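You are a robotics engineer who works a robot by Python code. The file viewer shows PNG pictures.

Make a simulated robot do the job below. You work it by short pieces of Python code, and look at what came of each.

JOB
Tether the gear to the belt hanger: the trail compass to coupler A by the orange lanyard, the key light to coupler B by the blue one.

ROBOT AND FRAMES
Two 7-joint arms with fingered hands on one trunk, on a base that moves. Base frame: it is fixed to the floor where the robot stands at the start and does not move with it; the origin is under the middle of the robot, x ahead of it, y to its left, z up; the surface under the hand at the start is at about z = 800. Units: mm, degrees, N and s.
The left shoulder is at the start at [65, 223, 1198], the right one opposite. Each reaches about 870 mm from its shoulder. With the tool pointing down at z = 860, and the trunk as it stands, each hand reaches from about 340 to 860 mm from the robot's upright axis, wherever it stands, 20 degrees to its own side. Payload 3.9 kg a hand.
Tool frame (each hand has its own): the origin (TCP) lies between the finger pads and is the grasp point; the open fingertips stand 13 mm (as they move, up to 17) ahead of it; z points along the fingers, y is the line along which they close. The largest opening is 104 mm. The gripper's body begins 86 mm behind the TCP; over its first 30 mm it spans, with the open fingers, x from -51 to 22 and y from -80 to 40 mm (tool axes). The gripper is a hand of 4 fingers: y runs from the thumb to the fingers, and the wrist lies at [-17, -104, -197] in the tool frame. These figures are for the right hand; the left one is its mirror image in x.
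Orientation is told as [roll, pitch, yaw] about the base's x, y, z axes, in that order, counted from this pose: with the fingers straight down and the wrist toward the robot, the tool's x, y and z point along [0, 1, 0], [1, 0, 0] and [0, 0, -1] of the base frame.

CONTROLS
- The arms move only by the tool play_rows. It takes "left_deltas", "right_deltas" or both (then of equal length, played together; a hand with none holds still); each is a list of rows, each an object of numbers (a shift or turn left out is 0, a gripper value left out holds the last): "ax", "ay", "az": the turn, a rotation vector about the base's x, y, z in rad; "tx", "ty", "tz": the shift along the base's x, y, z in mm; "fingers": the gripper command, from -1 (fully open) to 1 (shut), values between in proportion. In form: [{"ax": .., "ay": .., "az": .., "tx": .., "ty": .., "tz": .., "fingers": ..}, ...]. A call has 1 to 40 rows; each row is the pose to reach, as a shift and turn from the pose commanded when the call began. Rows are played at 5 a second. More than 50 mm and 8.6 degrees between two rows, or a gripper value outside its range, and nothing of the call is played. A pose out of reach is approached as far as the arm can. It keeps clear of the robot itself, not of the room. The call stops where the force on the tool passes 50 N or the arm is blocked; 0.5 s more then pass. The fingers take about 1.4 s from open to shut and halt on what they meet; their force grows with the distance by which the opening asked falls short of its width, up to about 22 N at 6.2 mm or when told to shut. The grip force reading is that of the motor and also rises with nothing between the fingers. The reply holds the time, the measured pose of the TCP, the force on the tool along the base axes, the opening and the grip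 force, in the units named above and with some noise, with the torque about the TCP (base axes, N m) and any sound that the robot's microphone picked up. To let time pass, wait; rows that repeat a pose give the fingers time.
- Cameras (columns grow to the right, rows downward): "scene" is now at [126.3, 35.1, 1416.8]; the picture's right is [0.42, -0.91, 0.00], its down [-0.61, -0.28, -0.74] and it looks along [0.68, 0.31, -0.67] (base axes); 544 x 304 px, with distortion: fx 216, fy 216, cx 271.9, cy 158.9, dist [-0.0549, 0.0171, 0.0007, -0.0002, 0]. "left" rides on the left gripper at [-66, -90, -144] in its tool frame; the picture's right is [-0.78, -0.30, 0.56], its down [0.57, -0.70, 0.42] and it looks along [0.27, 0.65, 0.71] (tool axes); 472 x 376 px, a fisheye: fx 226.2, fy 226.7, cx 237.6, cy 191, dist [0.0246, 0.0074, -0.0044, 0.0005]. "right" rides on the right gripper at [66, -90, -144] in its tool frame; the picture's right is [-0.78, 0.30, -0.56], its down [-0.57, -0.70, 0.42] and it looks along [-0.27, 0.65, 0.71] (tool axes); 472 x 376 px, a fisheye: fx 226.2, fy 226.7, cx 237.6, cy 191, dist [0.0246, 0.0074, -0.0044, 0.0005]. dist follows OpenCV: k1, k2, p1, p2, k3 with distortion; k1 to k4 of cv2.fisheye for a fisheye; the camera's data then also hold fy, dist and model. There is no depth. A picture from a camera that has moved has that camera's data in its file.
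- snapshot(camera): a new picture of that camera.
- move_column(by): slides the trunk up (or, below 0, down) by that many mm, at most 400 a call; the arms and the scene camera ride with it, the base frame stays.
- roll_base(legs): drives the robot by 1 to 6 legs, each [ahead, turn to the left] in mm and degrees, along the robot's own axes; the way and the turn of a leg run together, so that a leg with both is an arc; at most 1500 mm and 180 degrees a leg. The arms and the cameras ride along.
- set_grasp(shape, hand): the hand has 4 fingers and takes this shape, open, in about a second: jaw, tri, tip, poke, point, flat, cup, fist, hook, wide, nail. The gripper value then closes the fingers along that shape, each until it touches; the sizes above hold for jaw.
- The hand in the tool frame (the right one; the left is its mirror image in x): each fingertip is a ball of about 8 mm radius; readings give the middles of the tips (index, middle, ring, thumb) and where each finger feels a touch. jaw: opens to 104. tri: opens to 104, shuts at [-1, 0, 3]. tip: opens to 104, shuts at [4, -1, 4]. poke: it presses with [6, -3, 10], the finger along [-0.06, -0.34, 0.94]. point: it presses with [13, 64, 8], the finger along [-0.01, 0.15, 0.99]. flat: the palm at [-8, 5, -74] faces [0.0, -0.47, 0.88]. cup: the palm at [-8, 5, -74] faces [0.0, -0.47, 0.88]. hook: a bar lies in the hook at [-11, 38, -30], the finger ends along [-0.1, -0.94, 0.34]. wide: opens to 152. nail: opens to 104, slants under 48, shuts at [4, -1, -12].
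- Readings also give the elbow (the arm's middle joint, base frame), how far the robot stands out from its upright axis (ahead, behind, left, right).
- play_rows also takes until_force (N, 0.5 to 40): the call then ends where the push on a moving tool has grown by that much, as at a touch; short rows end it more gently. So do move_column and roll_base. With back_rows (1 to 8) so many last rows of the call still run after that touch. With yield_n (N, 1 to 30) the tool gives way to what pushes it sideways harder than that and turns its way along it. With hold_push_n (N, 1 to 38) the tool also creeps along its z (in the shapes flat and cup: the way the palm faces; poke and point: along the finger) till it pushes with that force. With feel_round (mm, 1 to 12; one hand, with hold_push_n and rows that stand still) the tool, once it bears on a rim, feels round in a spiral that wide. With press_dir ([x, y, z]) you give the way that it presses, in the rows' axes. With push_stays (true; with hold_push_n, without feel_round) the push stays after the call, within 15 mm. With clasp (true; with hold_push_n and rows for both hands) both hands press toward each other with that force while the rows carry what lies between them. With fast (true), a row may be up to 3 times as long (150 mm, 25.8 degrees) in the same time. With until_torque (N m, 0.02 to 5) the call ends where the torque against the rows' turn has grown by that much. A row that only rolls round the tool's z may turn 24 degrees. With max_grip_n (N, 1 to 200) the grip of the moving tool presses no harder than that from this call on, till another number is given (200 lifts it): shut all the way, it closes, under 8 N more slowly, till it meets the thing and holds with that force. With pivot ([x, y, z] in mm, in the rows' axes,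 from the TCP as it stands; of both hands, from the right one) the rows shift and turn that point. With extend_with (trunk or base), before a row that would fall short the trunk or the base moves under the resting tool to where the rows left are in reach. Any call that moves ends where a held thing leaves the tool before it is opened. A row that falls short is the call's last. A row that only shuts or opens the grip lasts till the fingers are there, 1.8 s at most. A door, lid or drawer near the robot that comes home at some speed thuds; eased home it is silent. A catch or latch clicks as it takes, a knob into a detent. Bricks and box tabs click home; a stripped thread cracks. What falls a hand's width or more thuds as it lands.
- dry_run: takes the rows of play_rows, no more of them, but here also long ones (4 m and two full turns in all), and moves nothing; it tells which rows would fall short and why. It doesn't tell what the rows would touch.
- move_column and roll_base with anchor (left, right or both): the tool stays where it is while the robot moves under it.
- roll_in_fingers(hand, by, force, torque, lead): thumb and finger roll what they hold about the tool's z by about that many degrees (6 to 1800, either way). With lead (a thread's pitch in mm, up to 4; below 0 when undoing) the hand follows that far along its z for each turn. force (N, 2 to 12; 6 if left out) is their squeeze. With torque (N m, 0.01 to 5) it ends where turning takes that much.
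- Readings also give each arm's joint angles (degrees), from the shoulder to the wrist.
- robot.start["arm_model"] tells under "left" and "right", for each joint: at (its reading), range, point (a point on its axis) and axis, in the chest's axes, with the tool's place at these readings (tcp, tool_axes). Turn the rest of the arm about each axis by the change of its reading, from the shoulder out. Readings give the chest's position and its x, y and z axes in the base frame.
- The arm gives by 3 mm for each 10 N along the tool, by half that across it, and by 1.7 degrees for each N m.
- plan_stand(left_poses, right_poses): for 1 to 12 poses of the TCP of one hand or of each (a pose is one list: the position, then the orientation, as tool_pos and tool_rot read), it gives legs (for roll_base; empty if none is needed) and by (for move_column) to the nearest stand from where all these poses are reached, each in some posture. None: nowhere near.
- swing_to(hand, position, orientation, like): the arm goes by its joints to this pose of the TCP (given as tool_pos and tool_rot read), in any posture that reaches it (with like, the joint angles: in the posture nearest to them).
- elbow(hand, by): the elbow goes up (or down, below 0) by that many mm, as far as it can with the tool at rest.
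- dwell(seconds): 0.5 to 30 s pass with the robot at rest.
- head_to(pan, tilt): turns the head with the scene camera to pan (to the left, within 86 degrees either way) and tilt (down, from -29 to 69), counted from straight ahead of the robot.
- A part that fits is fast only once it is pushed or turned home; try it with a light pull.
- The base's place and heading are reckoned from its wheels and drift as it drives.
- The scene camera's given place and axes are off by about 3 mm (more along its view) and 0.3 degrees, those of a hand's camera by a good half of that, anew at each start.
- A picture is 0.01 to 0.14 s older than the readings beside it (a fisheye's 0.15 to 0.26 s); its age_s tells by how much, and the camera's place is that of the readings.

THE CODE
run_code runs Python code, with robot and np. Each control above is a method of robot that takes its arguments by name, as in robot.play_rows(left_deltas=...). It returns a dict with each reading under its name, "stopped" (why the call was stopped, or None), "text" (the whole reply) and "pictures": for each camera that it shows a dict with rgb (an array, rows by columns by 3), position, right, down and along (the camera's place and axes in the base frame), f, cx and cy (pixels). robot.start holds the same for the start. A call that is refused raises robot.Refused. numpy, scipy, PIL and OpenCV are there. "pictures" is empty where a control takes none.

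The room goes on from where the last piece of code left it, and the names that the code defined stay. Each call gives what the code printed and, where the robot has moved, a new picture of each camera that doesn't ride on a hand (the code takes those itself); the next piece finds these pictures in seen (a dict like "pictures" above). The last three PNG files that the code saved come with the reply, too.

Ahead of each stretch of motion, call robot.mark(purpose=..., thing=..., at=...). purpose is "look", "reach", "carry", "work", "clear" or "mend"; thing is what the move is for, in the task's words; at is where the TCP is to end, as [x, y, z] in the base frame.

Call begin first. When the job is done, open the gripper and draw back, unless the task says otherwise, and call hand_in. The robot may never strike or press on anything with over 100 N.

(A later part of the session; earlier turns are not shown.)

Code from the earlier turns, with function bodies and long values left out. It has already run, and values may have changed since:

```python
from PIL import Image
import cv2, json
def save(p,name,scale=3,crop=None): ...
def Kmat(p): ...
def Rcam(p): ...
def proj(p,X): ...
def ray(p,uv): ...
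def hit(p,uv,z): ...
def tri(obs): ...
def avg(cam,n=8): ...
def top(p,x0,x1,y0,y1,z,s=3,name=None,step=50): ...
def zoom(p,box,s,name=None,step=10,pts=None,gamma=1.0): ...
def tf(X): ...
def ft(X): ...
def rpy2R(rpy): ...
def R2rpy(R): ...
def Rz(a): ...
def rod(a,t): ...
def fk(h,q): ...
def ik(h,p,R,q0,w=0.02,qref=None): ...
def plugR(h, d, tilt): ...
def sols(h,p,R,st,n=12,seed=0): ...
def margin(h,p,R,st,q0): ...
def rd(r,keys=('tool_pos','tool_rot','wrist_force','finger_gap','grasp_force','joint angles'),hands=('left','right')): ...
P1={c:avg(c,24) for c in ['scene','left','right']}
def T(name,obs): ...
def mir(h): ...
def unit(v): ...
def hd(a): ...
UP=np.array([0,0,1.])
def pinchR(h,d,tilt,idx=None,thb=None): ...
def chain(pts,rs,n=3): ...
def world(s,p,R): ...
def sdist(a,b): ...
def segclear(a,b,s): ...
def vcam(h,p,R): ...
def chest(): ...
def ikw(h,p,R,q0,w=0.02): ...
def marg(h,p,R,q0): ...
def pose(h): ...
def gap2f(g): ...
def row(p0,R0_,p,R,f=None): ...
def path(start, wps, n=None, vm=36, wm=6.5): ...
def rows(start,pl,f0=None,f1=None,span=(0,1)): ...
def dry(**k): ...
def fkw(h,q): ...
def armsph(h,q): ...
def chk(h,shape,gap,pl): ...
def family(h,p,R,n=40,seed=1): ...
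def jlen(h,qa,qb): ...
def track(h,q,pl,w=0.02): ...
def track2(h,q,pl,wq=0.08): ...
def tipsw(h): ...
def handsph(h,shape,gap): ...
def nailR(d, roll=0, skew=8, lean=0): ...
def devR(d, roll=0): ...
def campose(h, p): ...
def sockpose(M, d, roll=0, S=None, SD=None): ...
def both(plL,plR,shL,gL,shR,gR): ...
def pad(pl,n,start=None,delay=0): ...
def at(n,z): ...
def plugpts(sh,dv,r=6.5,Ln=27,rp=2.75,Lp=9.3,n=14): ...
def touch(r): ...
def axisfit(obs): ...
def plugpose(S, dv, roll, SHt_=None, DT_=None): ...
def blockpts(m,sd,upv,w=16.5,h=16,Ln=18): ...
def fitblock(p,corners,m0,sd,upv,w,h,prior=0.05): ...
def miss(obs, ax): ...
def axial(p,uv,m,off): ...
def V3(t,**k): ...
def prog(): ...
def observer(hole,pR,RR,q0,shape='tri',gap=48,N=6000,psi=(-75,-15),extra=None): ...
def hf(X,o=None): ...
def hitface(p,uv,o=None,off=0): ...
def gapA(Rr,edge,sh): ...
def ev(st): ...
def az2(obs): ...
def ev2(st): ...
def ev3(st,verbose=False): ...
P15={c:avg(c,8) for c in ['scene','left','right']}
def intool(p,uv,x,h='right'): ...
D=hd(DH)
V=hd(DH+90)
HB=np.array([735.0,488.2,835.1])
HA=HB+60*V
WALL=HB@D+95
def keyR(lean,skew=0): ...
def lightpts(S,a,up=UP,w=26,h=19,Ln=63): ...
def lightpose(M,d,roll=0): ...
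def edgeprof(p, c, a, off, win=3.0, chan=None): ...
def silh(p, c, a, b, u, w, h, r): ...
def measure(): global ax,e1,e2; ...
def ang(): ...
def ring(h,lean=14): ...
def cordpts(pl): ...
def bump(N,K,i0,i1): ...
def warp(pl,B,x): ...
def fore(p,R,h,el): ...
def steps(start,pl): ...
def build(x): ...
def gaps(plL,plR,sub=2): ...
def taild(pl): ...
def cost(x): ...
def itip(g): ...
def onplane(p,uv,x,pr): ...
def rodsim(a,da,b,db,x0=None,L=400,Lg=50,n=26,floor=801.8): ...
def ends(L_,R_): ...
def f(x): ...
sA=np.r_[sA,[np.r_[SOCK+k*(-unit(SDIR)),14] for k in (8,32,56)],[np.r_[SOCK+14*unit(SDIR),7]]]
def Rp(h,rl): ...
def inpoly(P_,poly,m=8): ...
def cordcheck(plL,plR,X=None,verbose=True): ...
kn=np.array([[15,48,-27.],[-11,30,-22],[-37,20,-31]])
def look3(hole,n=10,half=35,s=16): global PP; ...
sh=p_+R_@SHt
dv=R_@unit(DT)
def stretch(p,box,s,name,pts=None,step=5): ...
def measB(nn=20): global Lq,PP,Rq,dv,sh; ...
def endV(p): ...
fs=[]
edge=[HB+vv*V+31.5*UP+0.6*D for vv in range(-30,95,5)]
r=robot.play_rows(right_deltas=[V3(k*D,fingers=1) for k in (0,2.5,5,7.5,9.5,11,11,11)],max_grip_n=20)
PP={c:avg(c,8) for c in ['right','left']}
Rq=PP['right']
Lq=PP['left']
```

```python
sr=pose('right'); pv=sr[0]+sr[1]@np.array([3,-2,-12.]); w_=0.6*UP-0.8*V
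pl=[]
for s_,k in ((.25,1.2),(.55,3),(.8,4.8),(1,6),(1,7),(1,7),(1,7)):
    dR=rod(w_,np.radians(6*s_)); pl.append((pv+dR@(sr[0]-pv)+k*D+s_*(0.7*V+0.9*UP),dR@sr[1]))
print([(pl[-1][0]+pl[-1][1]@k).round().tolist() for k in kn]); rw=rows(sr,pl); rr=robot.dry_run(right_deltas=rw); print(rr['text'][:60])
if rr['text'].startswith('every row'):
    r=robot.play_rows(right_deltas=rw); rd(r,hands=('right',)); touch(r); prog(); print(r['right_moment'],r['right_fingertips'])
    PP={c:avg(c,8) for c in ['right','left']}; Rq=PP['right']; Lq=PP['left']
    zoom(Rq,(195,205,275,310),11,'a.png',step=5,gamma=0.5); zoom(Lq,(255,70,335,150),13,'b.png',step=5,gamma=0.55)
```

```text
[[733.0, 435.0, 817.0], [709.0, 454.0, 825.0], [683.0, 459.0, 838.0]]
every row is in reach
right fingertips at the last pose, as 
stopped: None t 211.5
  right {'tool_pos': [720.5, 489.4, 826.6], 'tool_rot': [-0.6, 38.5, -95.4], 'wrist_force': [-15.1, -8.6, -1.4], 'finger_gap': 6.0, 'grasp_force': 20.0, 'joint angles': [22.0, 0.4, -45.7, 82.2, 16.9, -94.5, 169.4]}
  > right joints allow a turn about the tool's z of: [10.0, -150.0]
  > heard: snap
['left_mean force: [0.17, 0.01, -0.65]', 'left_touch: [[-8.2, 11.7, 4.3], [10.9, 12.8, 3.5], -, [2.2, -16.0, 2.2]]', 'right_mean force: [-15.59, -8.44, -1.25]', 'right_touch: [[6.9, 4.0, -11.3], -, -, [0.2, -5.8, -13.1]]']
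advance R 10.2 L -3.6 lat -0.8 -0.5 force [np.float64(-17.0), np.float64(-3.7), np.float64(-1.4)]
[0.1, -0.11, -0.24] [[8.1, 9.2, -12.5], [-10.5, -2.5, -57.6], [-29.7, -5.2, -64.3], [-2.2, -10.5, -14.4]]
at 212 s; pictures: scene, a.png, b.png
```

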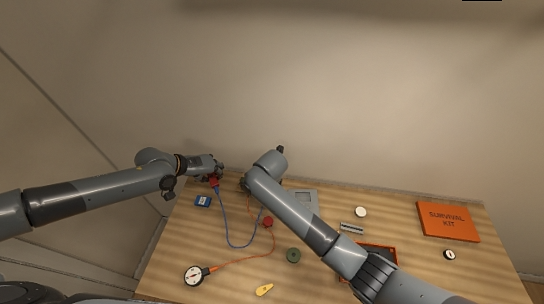

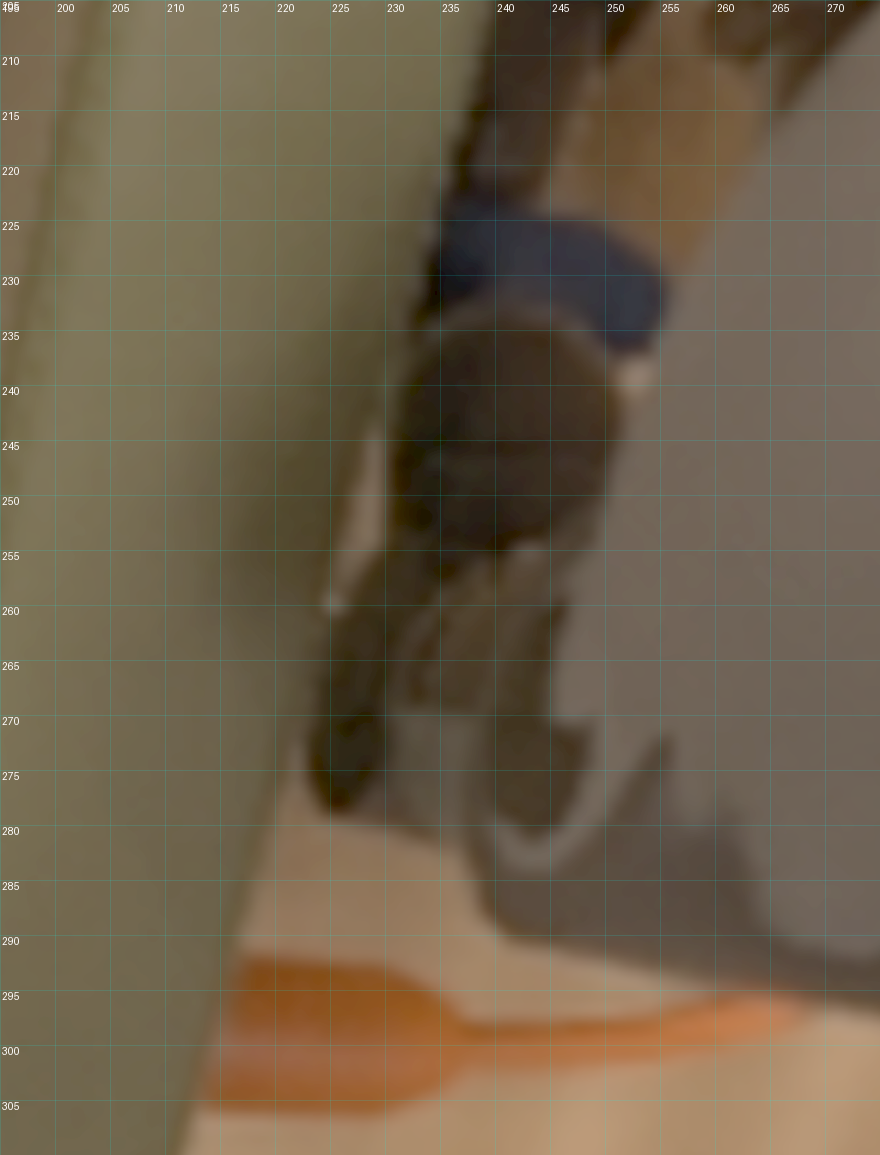

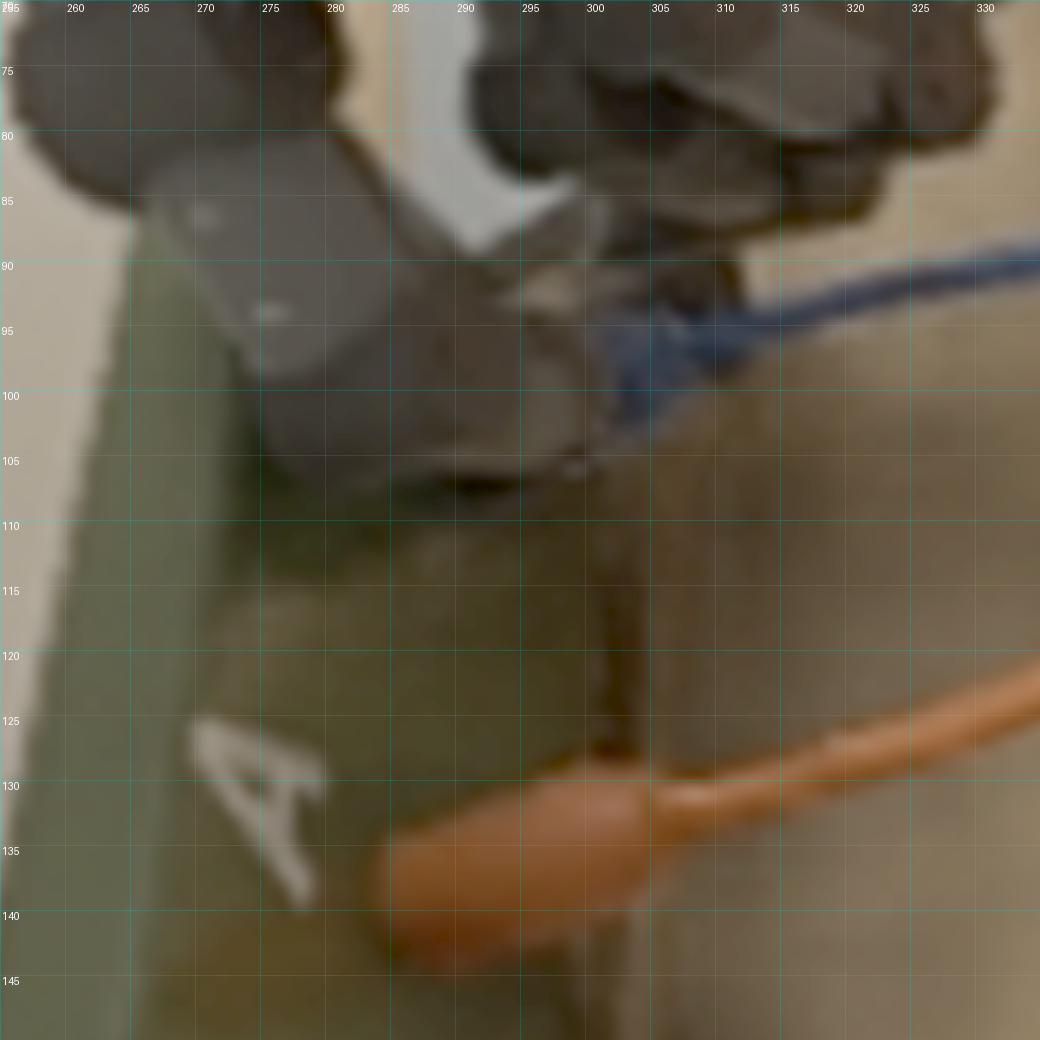

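```python
r=robot.play_rows(right_deltas=[V3(-k*D-0.06*k*V) for k in (4,8,11.5,13.5,13.5,13.5)]); rd(r,hands=('right',)); touch(r); prog()
PP={c:avg(c,8) for c in ['right','left']}; Rq=PP['right']; Lq=PP['left']
zoom(Rq,(195,205,275,310),11,'a.png',step=5,gamma=0.5); zoom(Lq,(200,20,472,300),4.5,'b.png',step=20,gamma=0.7)
zoom(avg('scene',6),(170,140,330,304),7,'c.png',step=20,gamma=0.8)
```

```text
stopped: None t 212.8
  right {'tool_pos': [718.6, 487.8, 827.5], 'tool_rot': [-0.3, 38.8, -95.1], 'wrist_force': [6.0, 1.3, -1.8], 'finger_gap': 5.5, 'grasp_force': 20.3, 'joint angles': [20.9, 0.6, -46.0, 83.9, 15.9, -94.9, 169.5]}
  > right joints allow a turn about the tool's z of: [10.0, -150.0]
['left_mean force: [-0.16, 0.23, -0.42]', 'left_touch: [[-7.4, 12.1, 3.9], [11.3, 12.9, 4.3], -, [1.7, -15.8, 3.7]]', 'right_mean force: [6.25, 1.45, -1.64]', 'right_touch: [[6.4, 4.1, -10.1], -, -, [1.1, -7.2, -11.7]]']
advance R 7.9 L 0.7 lat -1.8 0.4 force [np.float64(6.1), np.float64(-0.6), np.float64(-1.8)]
at 213 s; pictures: scene, a.png, b.png, c.png
```

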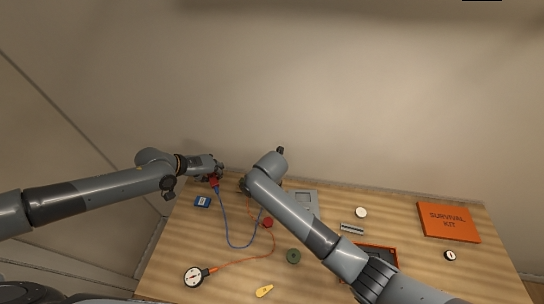

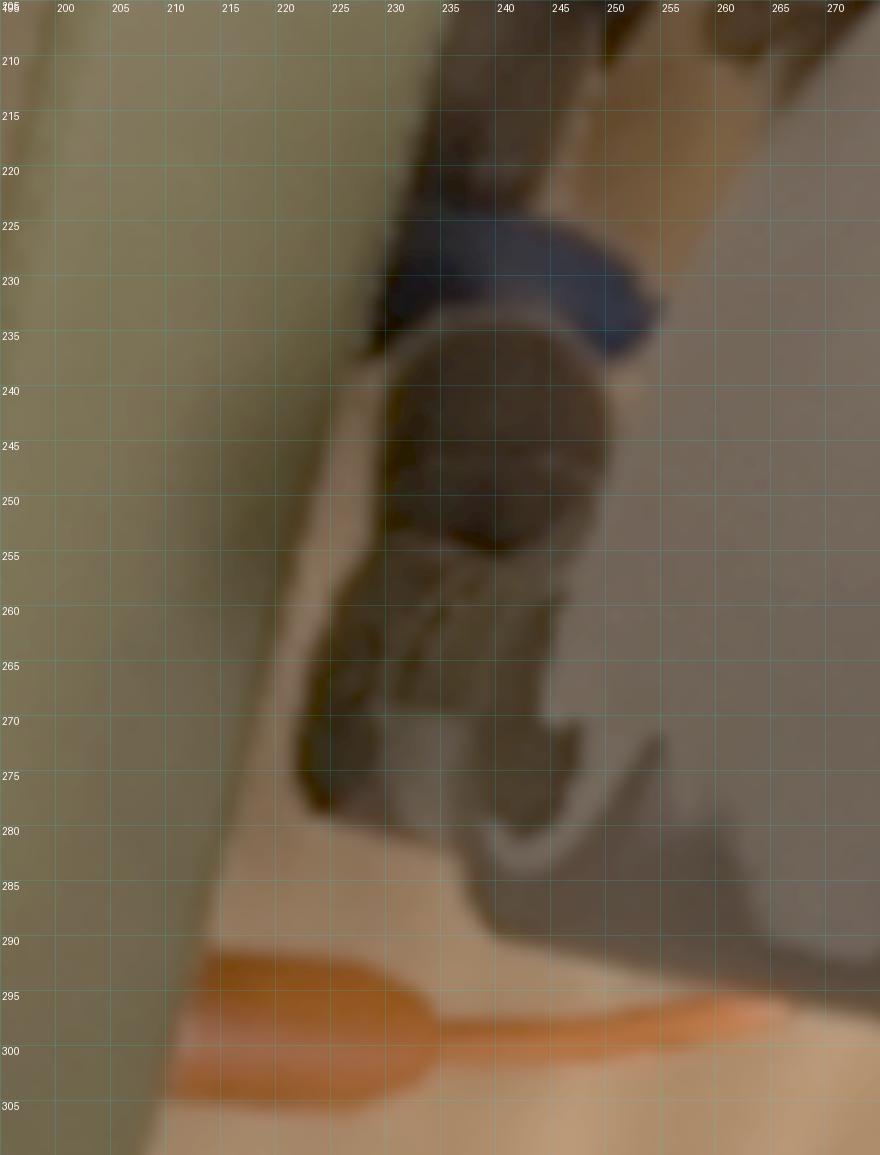

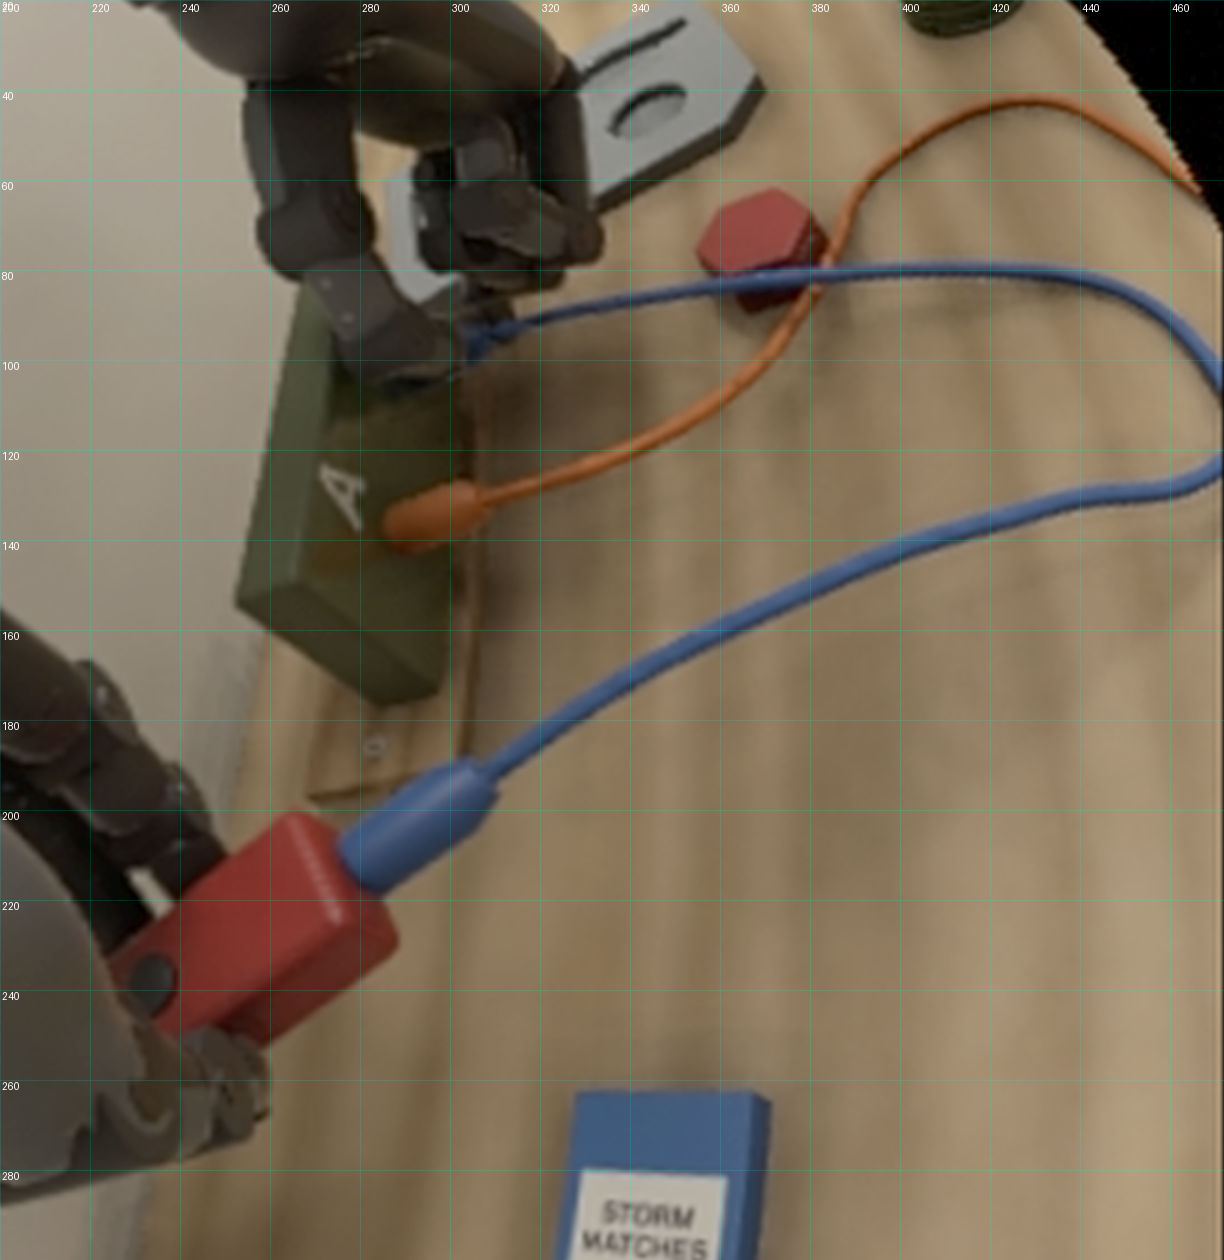

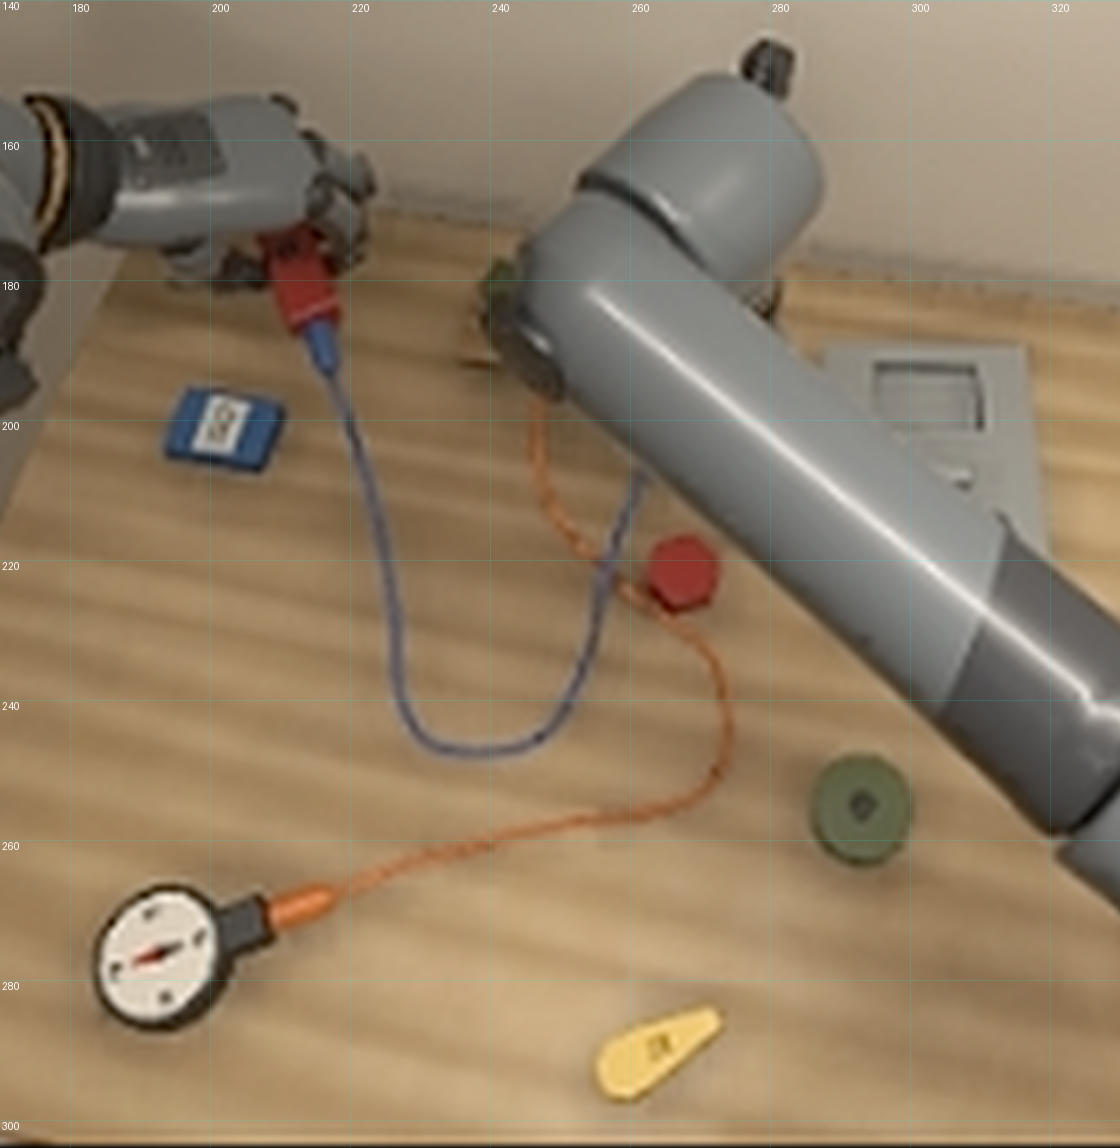

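```python
sr=pose('right'); sl=pose('left'); zt=sr[1][:,2]
dF=40; CF=np.array([678,661,809.5]); FL=lightpose(CF-32*hd(dF),dF); print(FL[0],R2rpy(FL[1]))
w=world(np.r_[handsph('left','tri',44),sA[-4:]],*FL); q=hf(w[:,:3],HB)
dh=np.linalg.norm(np.maximum(np.maximum(np.array([0,-34,-30])-q,q-np.array([22,94,32])),0),axis=1)-w[:,3]; db=np.linalg.norm(np.maximum(np.maximum(np.array([-8,-57,-35])-q,q-np.array([42,117,-30])),0),axis=1)-w[:,3]
mb=np.array([cv2.pointPolygonTest(np.array([(595,648),(636,660),(621,715),(582,702)],np.float32),(float(p[0]),float(p[1])),True) for p in w]); dm=np.hypot(np.maximum(-mb,0),np.maximum(w[:,2]-817,0))-w[:,3]
print('hanger',dh.min().round(),'base',db.min().round(),'matches',dm.min().round(),'wall',(WALL-(w[:,:3]@D+w[:,3])).min().round())
RE=(np.array([700,300,965.]),Rp(48,-22))
plR=path(sr,[(sr[0]-24*zt-8*D,sr[1]),(sr[0]-70*zt-20*D+10*UP,rod(UP,np.radians(7))@sr[1]),RE],n=11)
plL=pad(path(sl,[(FL[0]+UP*8,FL[1])],n=8),11,sl,1)
both(plL,plR,'tri',20,'nail',24); chk('right','nail',24,plR); chk('left','tri',20,plL)
rR=[V3(-1.0*D,fingers=gap2f(20)),V3(-2.5*D,fingers=gap2f(22))]+[dict(q_,fingers=gap2f(g)) for q_,g in zip(rows(sr,plR),[22,22,24,30,40,50,60,70,80,80,80])]
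rL=[dict(fingers=1)]*2+rows(sl,plL); dry(left_deltas=rL,right_deltas=rR)
dry(left_deltas=rows(sl,plL+[(FL[0]-4*UP,FL[1])]))
```

```text
[678.6 665.2 815.2] [ 12.    0.1 -41.4]
hanger 38.0 base 31.0 matches 14.0 wall 45.0
hand gap [136, 143, 150, 163, 180, 198, 220, 246, 274, 293, 303]
[  26.6   66.9  -62.   103.8   64.8  -24.8  -26.5    0.   278.6  749.3 1191. ] 
 [  22.8   44.2  -51.8  136.    37.1 -114.   161.5    0.   623.1  -48.7 1104.4]
right lowest [822, 835, 857, 878, 895, 912, 927, 940, 951, 957, 960] 
  wall gap [37, 46, 56, 63, 69, 77, 85, 95, 105, 113, 117]
left lowest [866, 863, 857, 848, 839, 829, 820, 813, 810, 810, 810] 
  wall gap [49, 49, 48, 48, 47, 47, 46, 46, 45, 45, 45]
every row is in reach
left fingertips at the last pose, as now bent (base frame): [[685.0, 649.0, 818.0], [698.0, 662.0, 821.0], [684.0, 680.0, 893.0], [663.0, 681.0, 821.0]]
right fingertips at the last pose, as now bent (base frame): [[708.0, 290.0, 973.0], [690.0, 272.0, 1016.0], [673.0, 263.0, 1021.0], [692.0, 303.0, 983.0]]
every row is in reach
left fingertips at the last pose, as now bent (base frame): [[685.0, 649.0, 806.0], [698.0, 662.0, 809.0], [684.0, 680.0, 881.0], [663.0, 681.0, 809.0]]
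at 213 s; pictures: scene
```

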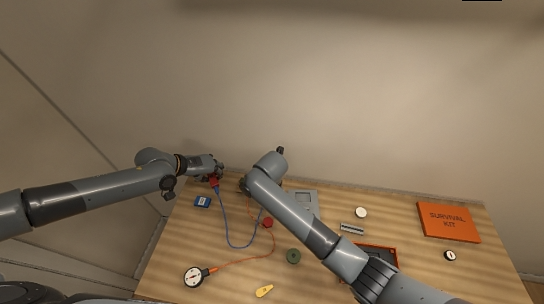

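```python
CF=np.array([681,656,809.5]); FL=lightpose(CF-32*hd(dF),dF)
RE=(np.array([730,290,935.]),Rp(45,-25))
plR=path(sr,[(sr[0]-24*zt-8*D,sr[1]),(sr[0]-66*zt-16*D+8*UP,rod(UP,np.radians(7))@sr[1]),RE],n=11)
plL=pad(path(sl,[(FL[0]+UP*8,FL[1])],n=8),11,sl,2)
both(plL,plR,'tri',20,'nail',24); chk('right','tip',70,plR[3:])
rR=[dict(fingers=gap2f(21))]+[dict(q_,fingers=gap2f(g)) for q_,g in zip(rows(sr,plR),[22,22,24,28,36,46,56,66,76,80,80])]
rL=[dict(fingers=1)]+rows(sl,plL); rr=robot.dry_run(left_deltas=rL,right_deltas=rR); print(rr['text'][:40])
if rr['text'].startswith('every row'):
    robot.mark(purpose='clear',thing='blue lanyard plug in coupler B',at=RE[0].round().tolist())
    r=robot.play_rows(left_deltas=rL,right_deltas=rR); rd(r); touch(r)
    Lq=avg('left',8); zoom(Lq,(0,0,472,376),3,'a.png',step=20,gamma=0.7)
```

```text
hand gap [136, 144, 151, 163, 181, 200, 221, 246, 274, 295, 306]
[  26.5   66.2  -61.9  103.8   63.3  -25.2  -25.3    0.   280.4  747.9 1187.8] 
 [  12.4   35.4  -41.6  128.    27.6 -112.7  148.7    0.   572.9  -39.  1063.8]
right lowest [850, 863, 875, 886, 895, 901, 903, 904] 
  wall gap [60, 65, 71, 76, 81, 84, 85, 85]
every row is in reach
left fingertips at
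stopped: None t 217.8
  left {'tool_pos': [681.2, 659.9, 823.9], 'tool_rot': [12.2, 0.3, -41.3], 'wrist_force': [1.3, -0.2, -0.5], 'finger_gap': 19.8, 'grasp_force': 13.0, 'joint angles': [26.3, 66.0, -61.9, 103.9, 62.0, -25.4, -24.2]}
  right {'tool_pos': [727.4, 290.7, 937.3], 'tool_rot': [5.5, 28.5, -67.1], 'wrist_force': [0.3, 0.2, -0.5], 'finger_gap': 79.5, 'grasp_force': 0.0, 'joint angles': [11.0, 33.0, -40.8, 127.8, 24.9, -114.1, 146.9]}
  > left joints allow a turn about the tool's z of: [220.0, -130.0]
  > right joints allow a turn about the tool's z of: [20.0, -360.0]
['left_touch: [[-7.3, 12.1, 3.5], [11.2, 13.0, 4.3], -, [2.6, -15.7, 2.8]]']
at 218 s; pictures: scene, a.png
```

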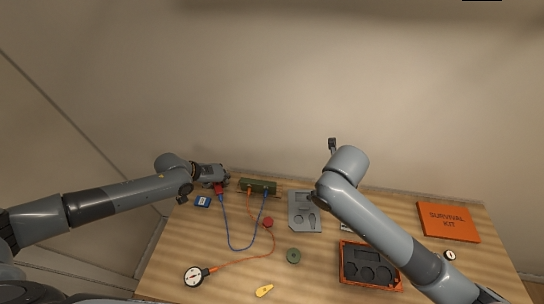

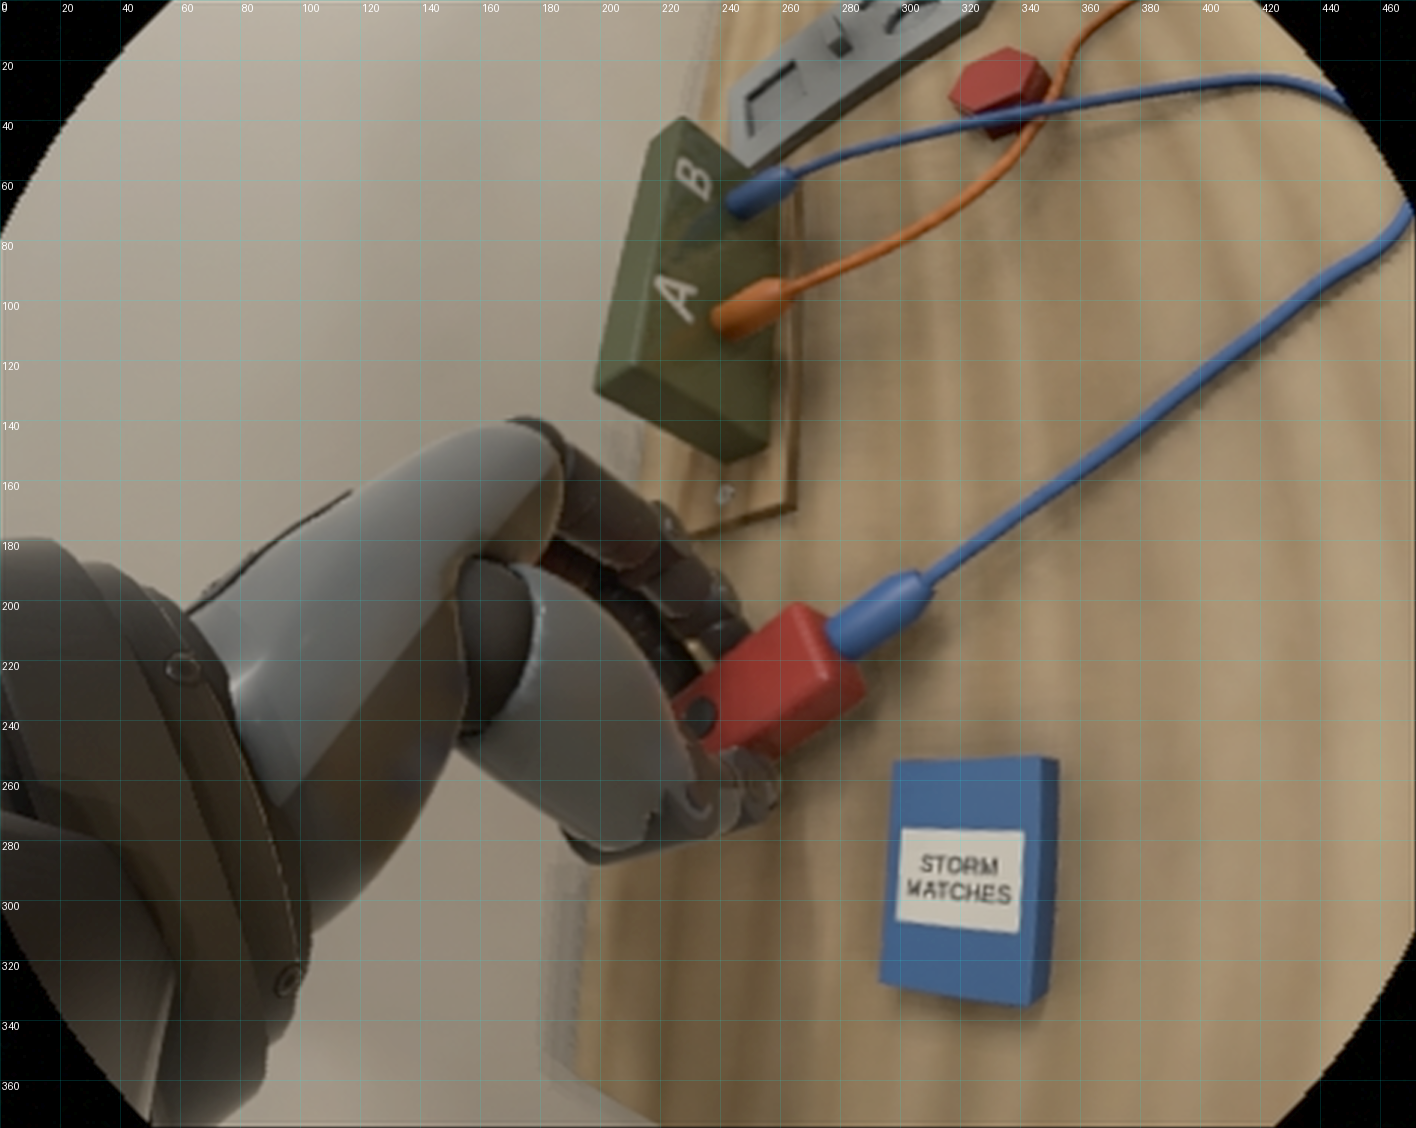

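```python
robot.mark(purpose='carry',thing='key light, set down on the table',at=FL[0].round().tolist())
r=robot.play_rows(left_deltas=[dict(tz=-z) for z in (3,6,8,10,12,13.5)],until_force=2.5); rd(r,hands=('left',)); touch(r)
sl=pose('left')
if r['stopped'] and sl[0][2]<818.5:
    LE=(sl[0]+np.array([-12,22,125.]),sl[1]); pl=path(sl,[(sl[0]+np.array([0,0,35.]),sl[1]),LE],n=7); chk('left','tri',50,pl)
    rw=[dict(fingers=gap2f(40))]+[dict(q_,fingers=gap2f(g)) for q_,g in zip(rows(sl,pl),[42,44,50,60,70,80,80])]
    rr=robot.dry_run(left_deltas=rw); print(rr['text'][:200])
    if rr['text'].startswith('every row'):
        robot.mark(purpose='clear',thing='key light',at=LE[0].round().tolist())
        r=robot.play_rows(left_deltas=rw); rd(r,hands=('left',)); touch(r)
PF={c:avg(c,8) for c in ['scene','left','right']}
zoom(PF['left'],(0,0,472,376),3,'a.png',step=40,gamma=0.75); zoom(PF['right'],(0,0,472,376),3,'b.png',step=40,gamma=0.75); zoom(PF['scene'],(130,140,500,304),4.4,'c.png',step=40,gamma=0.85)
```

```text
stopped: stopped in row 5 (left hand): the force on the tool changed by as much as was asked; the commanded pose now lies on the row's line, as far along as the tool got t 219.2
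  left {'tool_pos': [680.0, 660.3, 816.9], 'tool_rot': [12.1, 0.3, -41.3], 'wrist_force': [1.0, 0.7, 0.5], 'finger_gap': 20.1, 'grasp_force': 12.8, 'joint angles': [26.2, 65.3, -62.3, 102.8, 62.2, -24.8, -24.9]}
  > left joints allow a turn about the tool's z of: [220.0, -130.0]
  > stopped in row 5 (left hand): the force on the tool changed by as much as was asked; the commanded pose now lies on the row's line, as far along as the tool got
['left_touch: [[-8.5, 11.5, 3.7], [11.7, 13.3, 4.0], -, [2.5, -15.8, 3.6]]']
left lowest [811, 829, 854, 879, 904, 920, 928] 
  wall gap [45, 45, 46, 47, 48, 50, 50]
every row is in reach
left fingertips at the last pose, as now bent (base frame): [[676.0, 666.0, 936.0], [689.0, 679.0, 939.0], [675.0, 697.0, 1010.0], [653.0, 698.0, 939.0]]
stopped: None t 222.3
  left {'tool_pos': [668.6, 682.4, 941.6], 'tool_rot': [12.2, 0.3, -41.3], 'wrist_force': [0.5, 0.2, -0.3], 'finger_gap': 81.6, 'grasp_force': 0.2, 'joint angles': [29.6, 83.2, -54.5, 119.1, 76.6, -31.0, -25.4]}
  > left joints allow a turn about the tool's z of: [180.0, -170.0]
[]
at 222 s; pictures: scene, a.png, b.png, c.png
```

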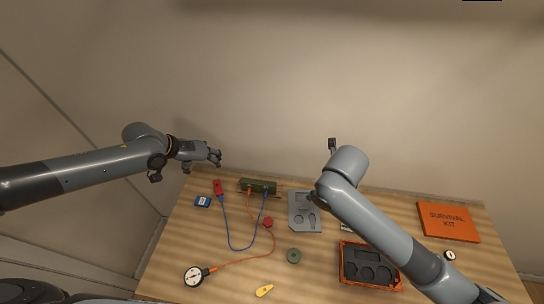

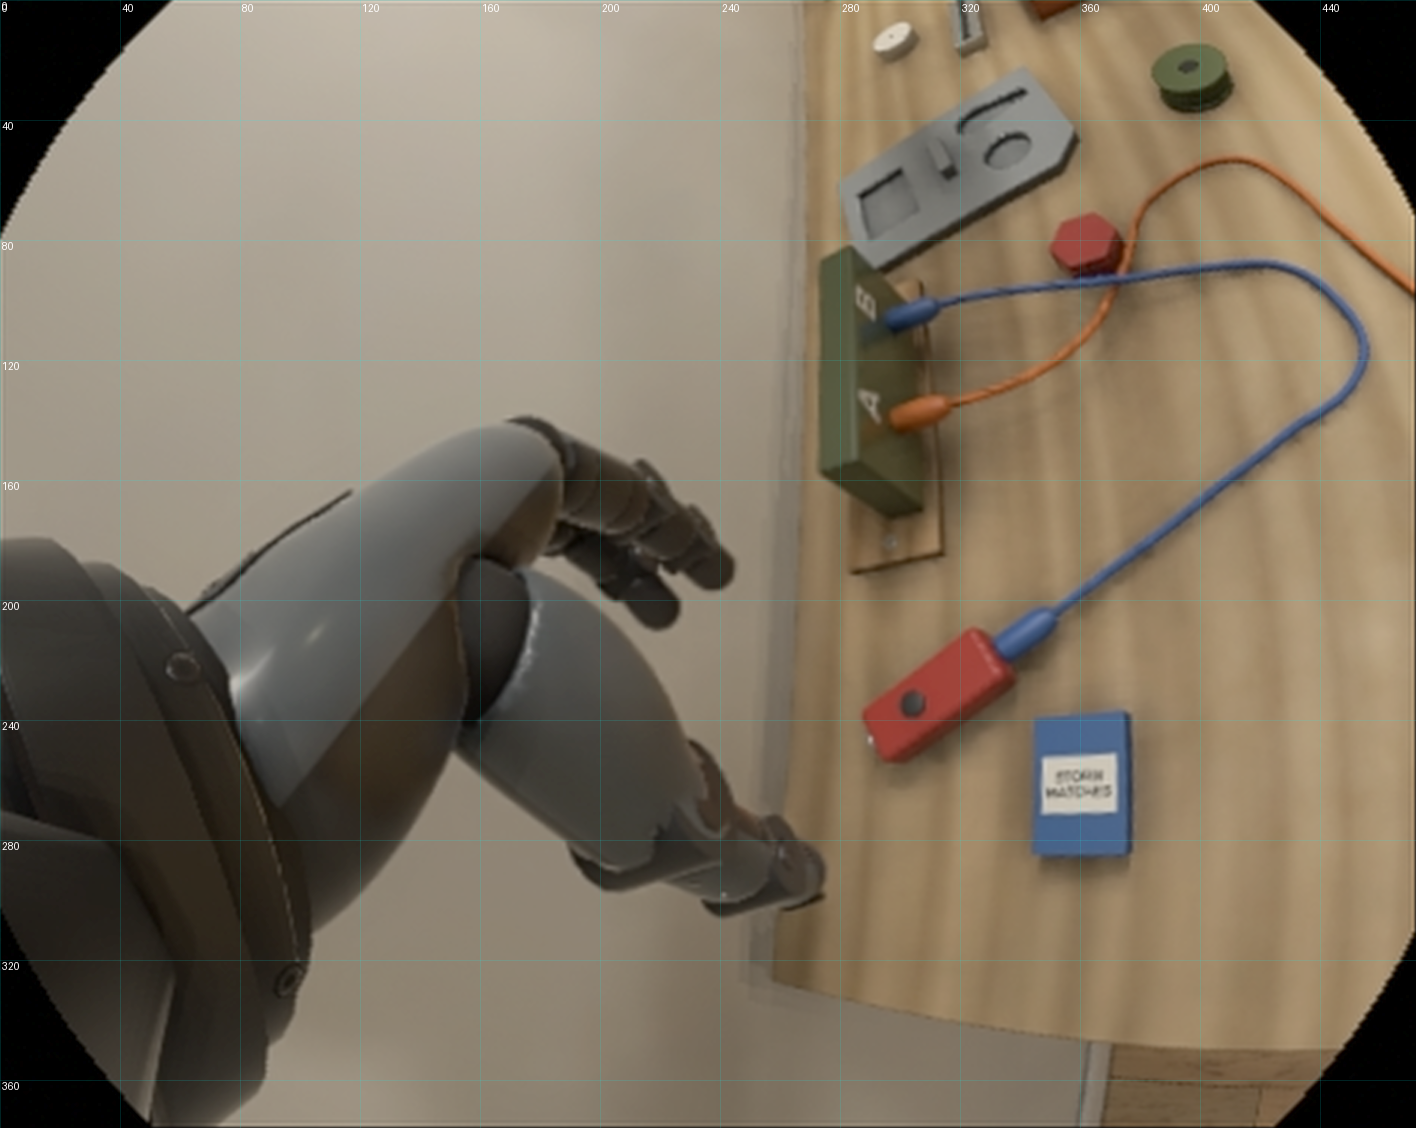

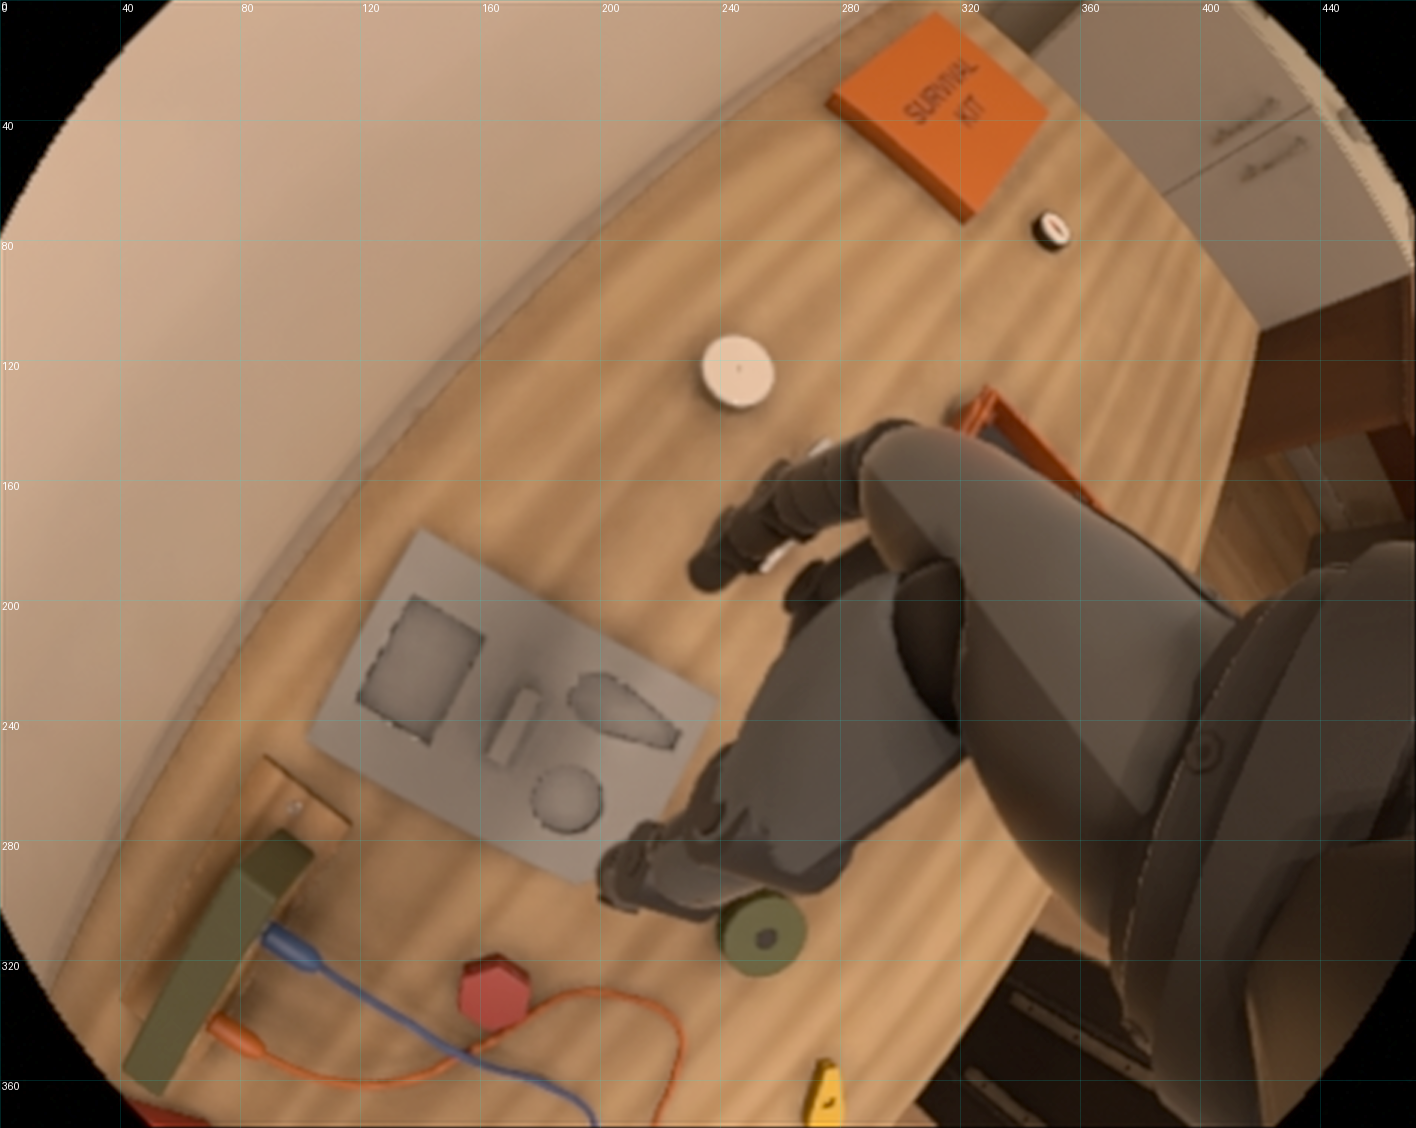

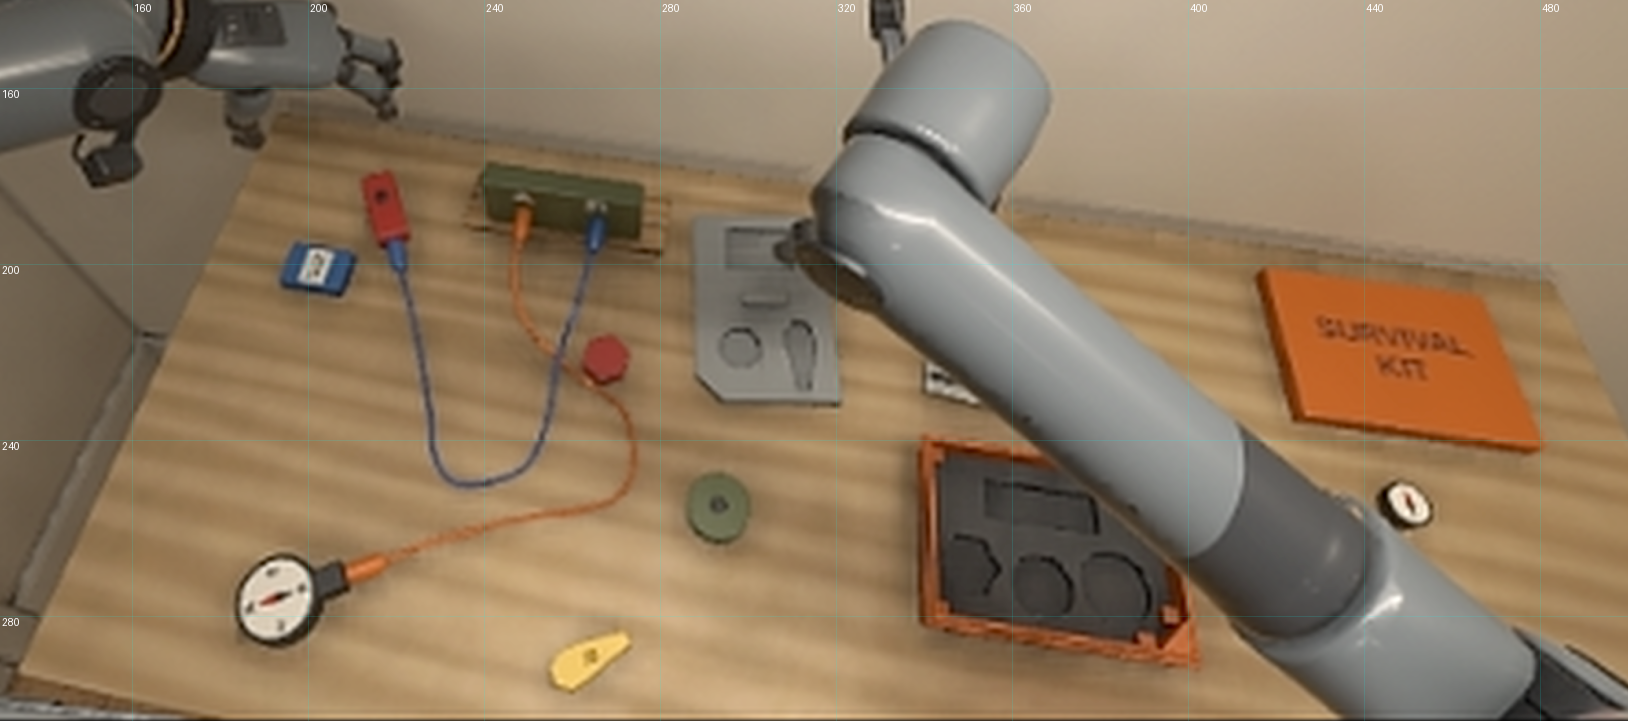

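```python
ims=[zoom(PF['right'],(55,290,125,365),9,None,step=20,gamma=0.65),zoom(PF['left'],(300,185,370,260),9,None,step=20,gamma=0.7),zoom(PF['scene'],(178,252,225,302),13.4,None,step=20,gamma=0.8)]
W_=Image.new('RGB',(1900,680))
for i,im in enumerate(ims): W_.paste(im,(i*633,0))
W_.save('a.png')
a=top(P1['scene'],380,1000,-250,800,808,s=1.1,step=100); b=top(PF['scene'],380,1000,-250,800,808,s=1.1,step=100)
W_=Image.new('RGB',(a.width,2*a.height)); W_.paste(a,(0,0)); W_.paste(b,(0,a.height)); W_.save('b.png')
d=np.abs(PF['scene']['rgb'].astype(int)-P15['scene']['rgb'].astype(int)).max(2); Image.fromarray(np.clip(d*4,0,255).astype(np.uint8)[150:,120:510]).resize((1560,616),Image.NEAREST).save('c.png')
```

```text
at 222 s; pictures: a.png, b.png, c.png
```

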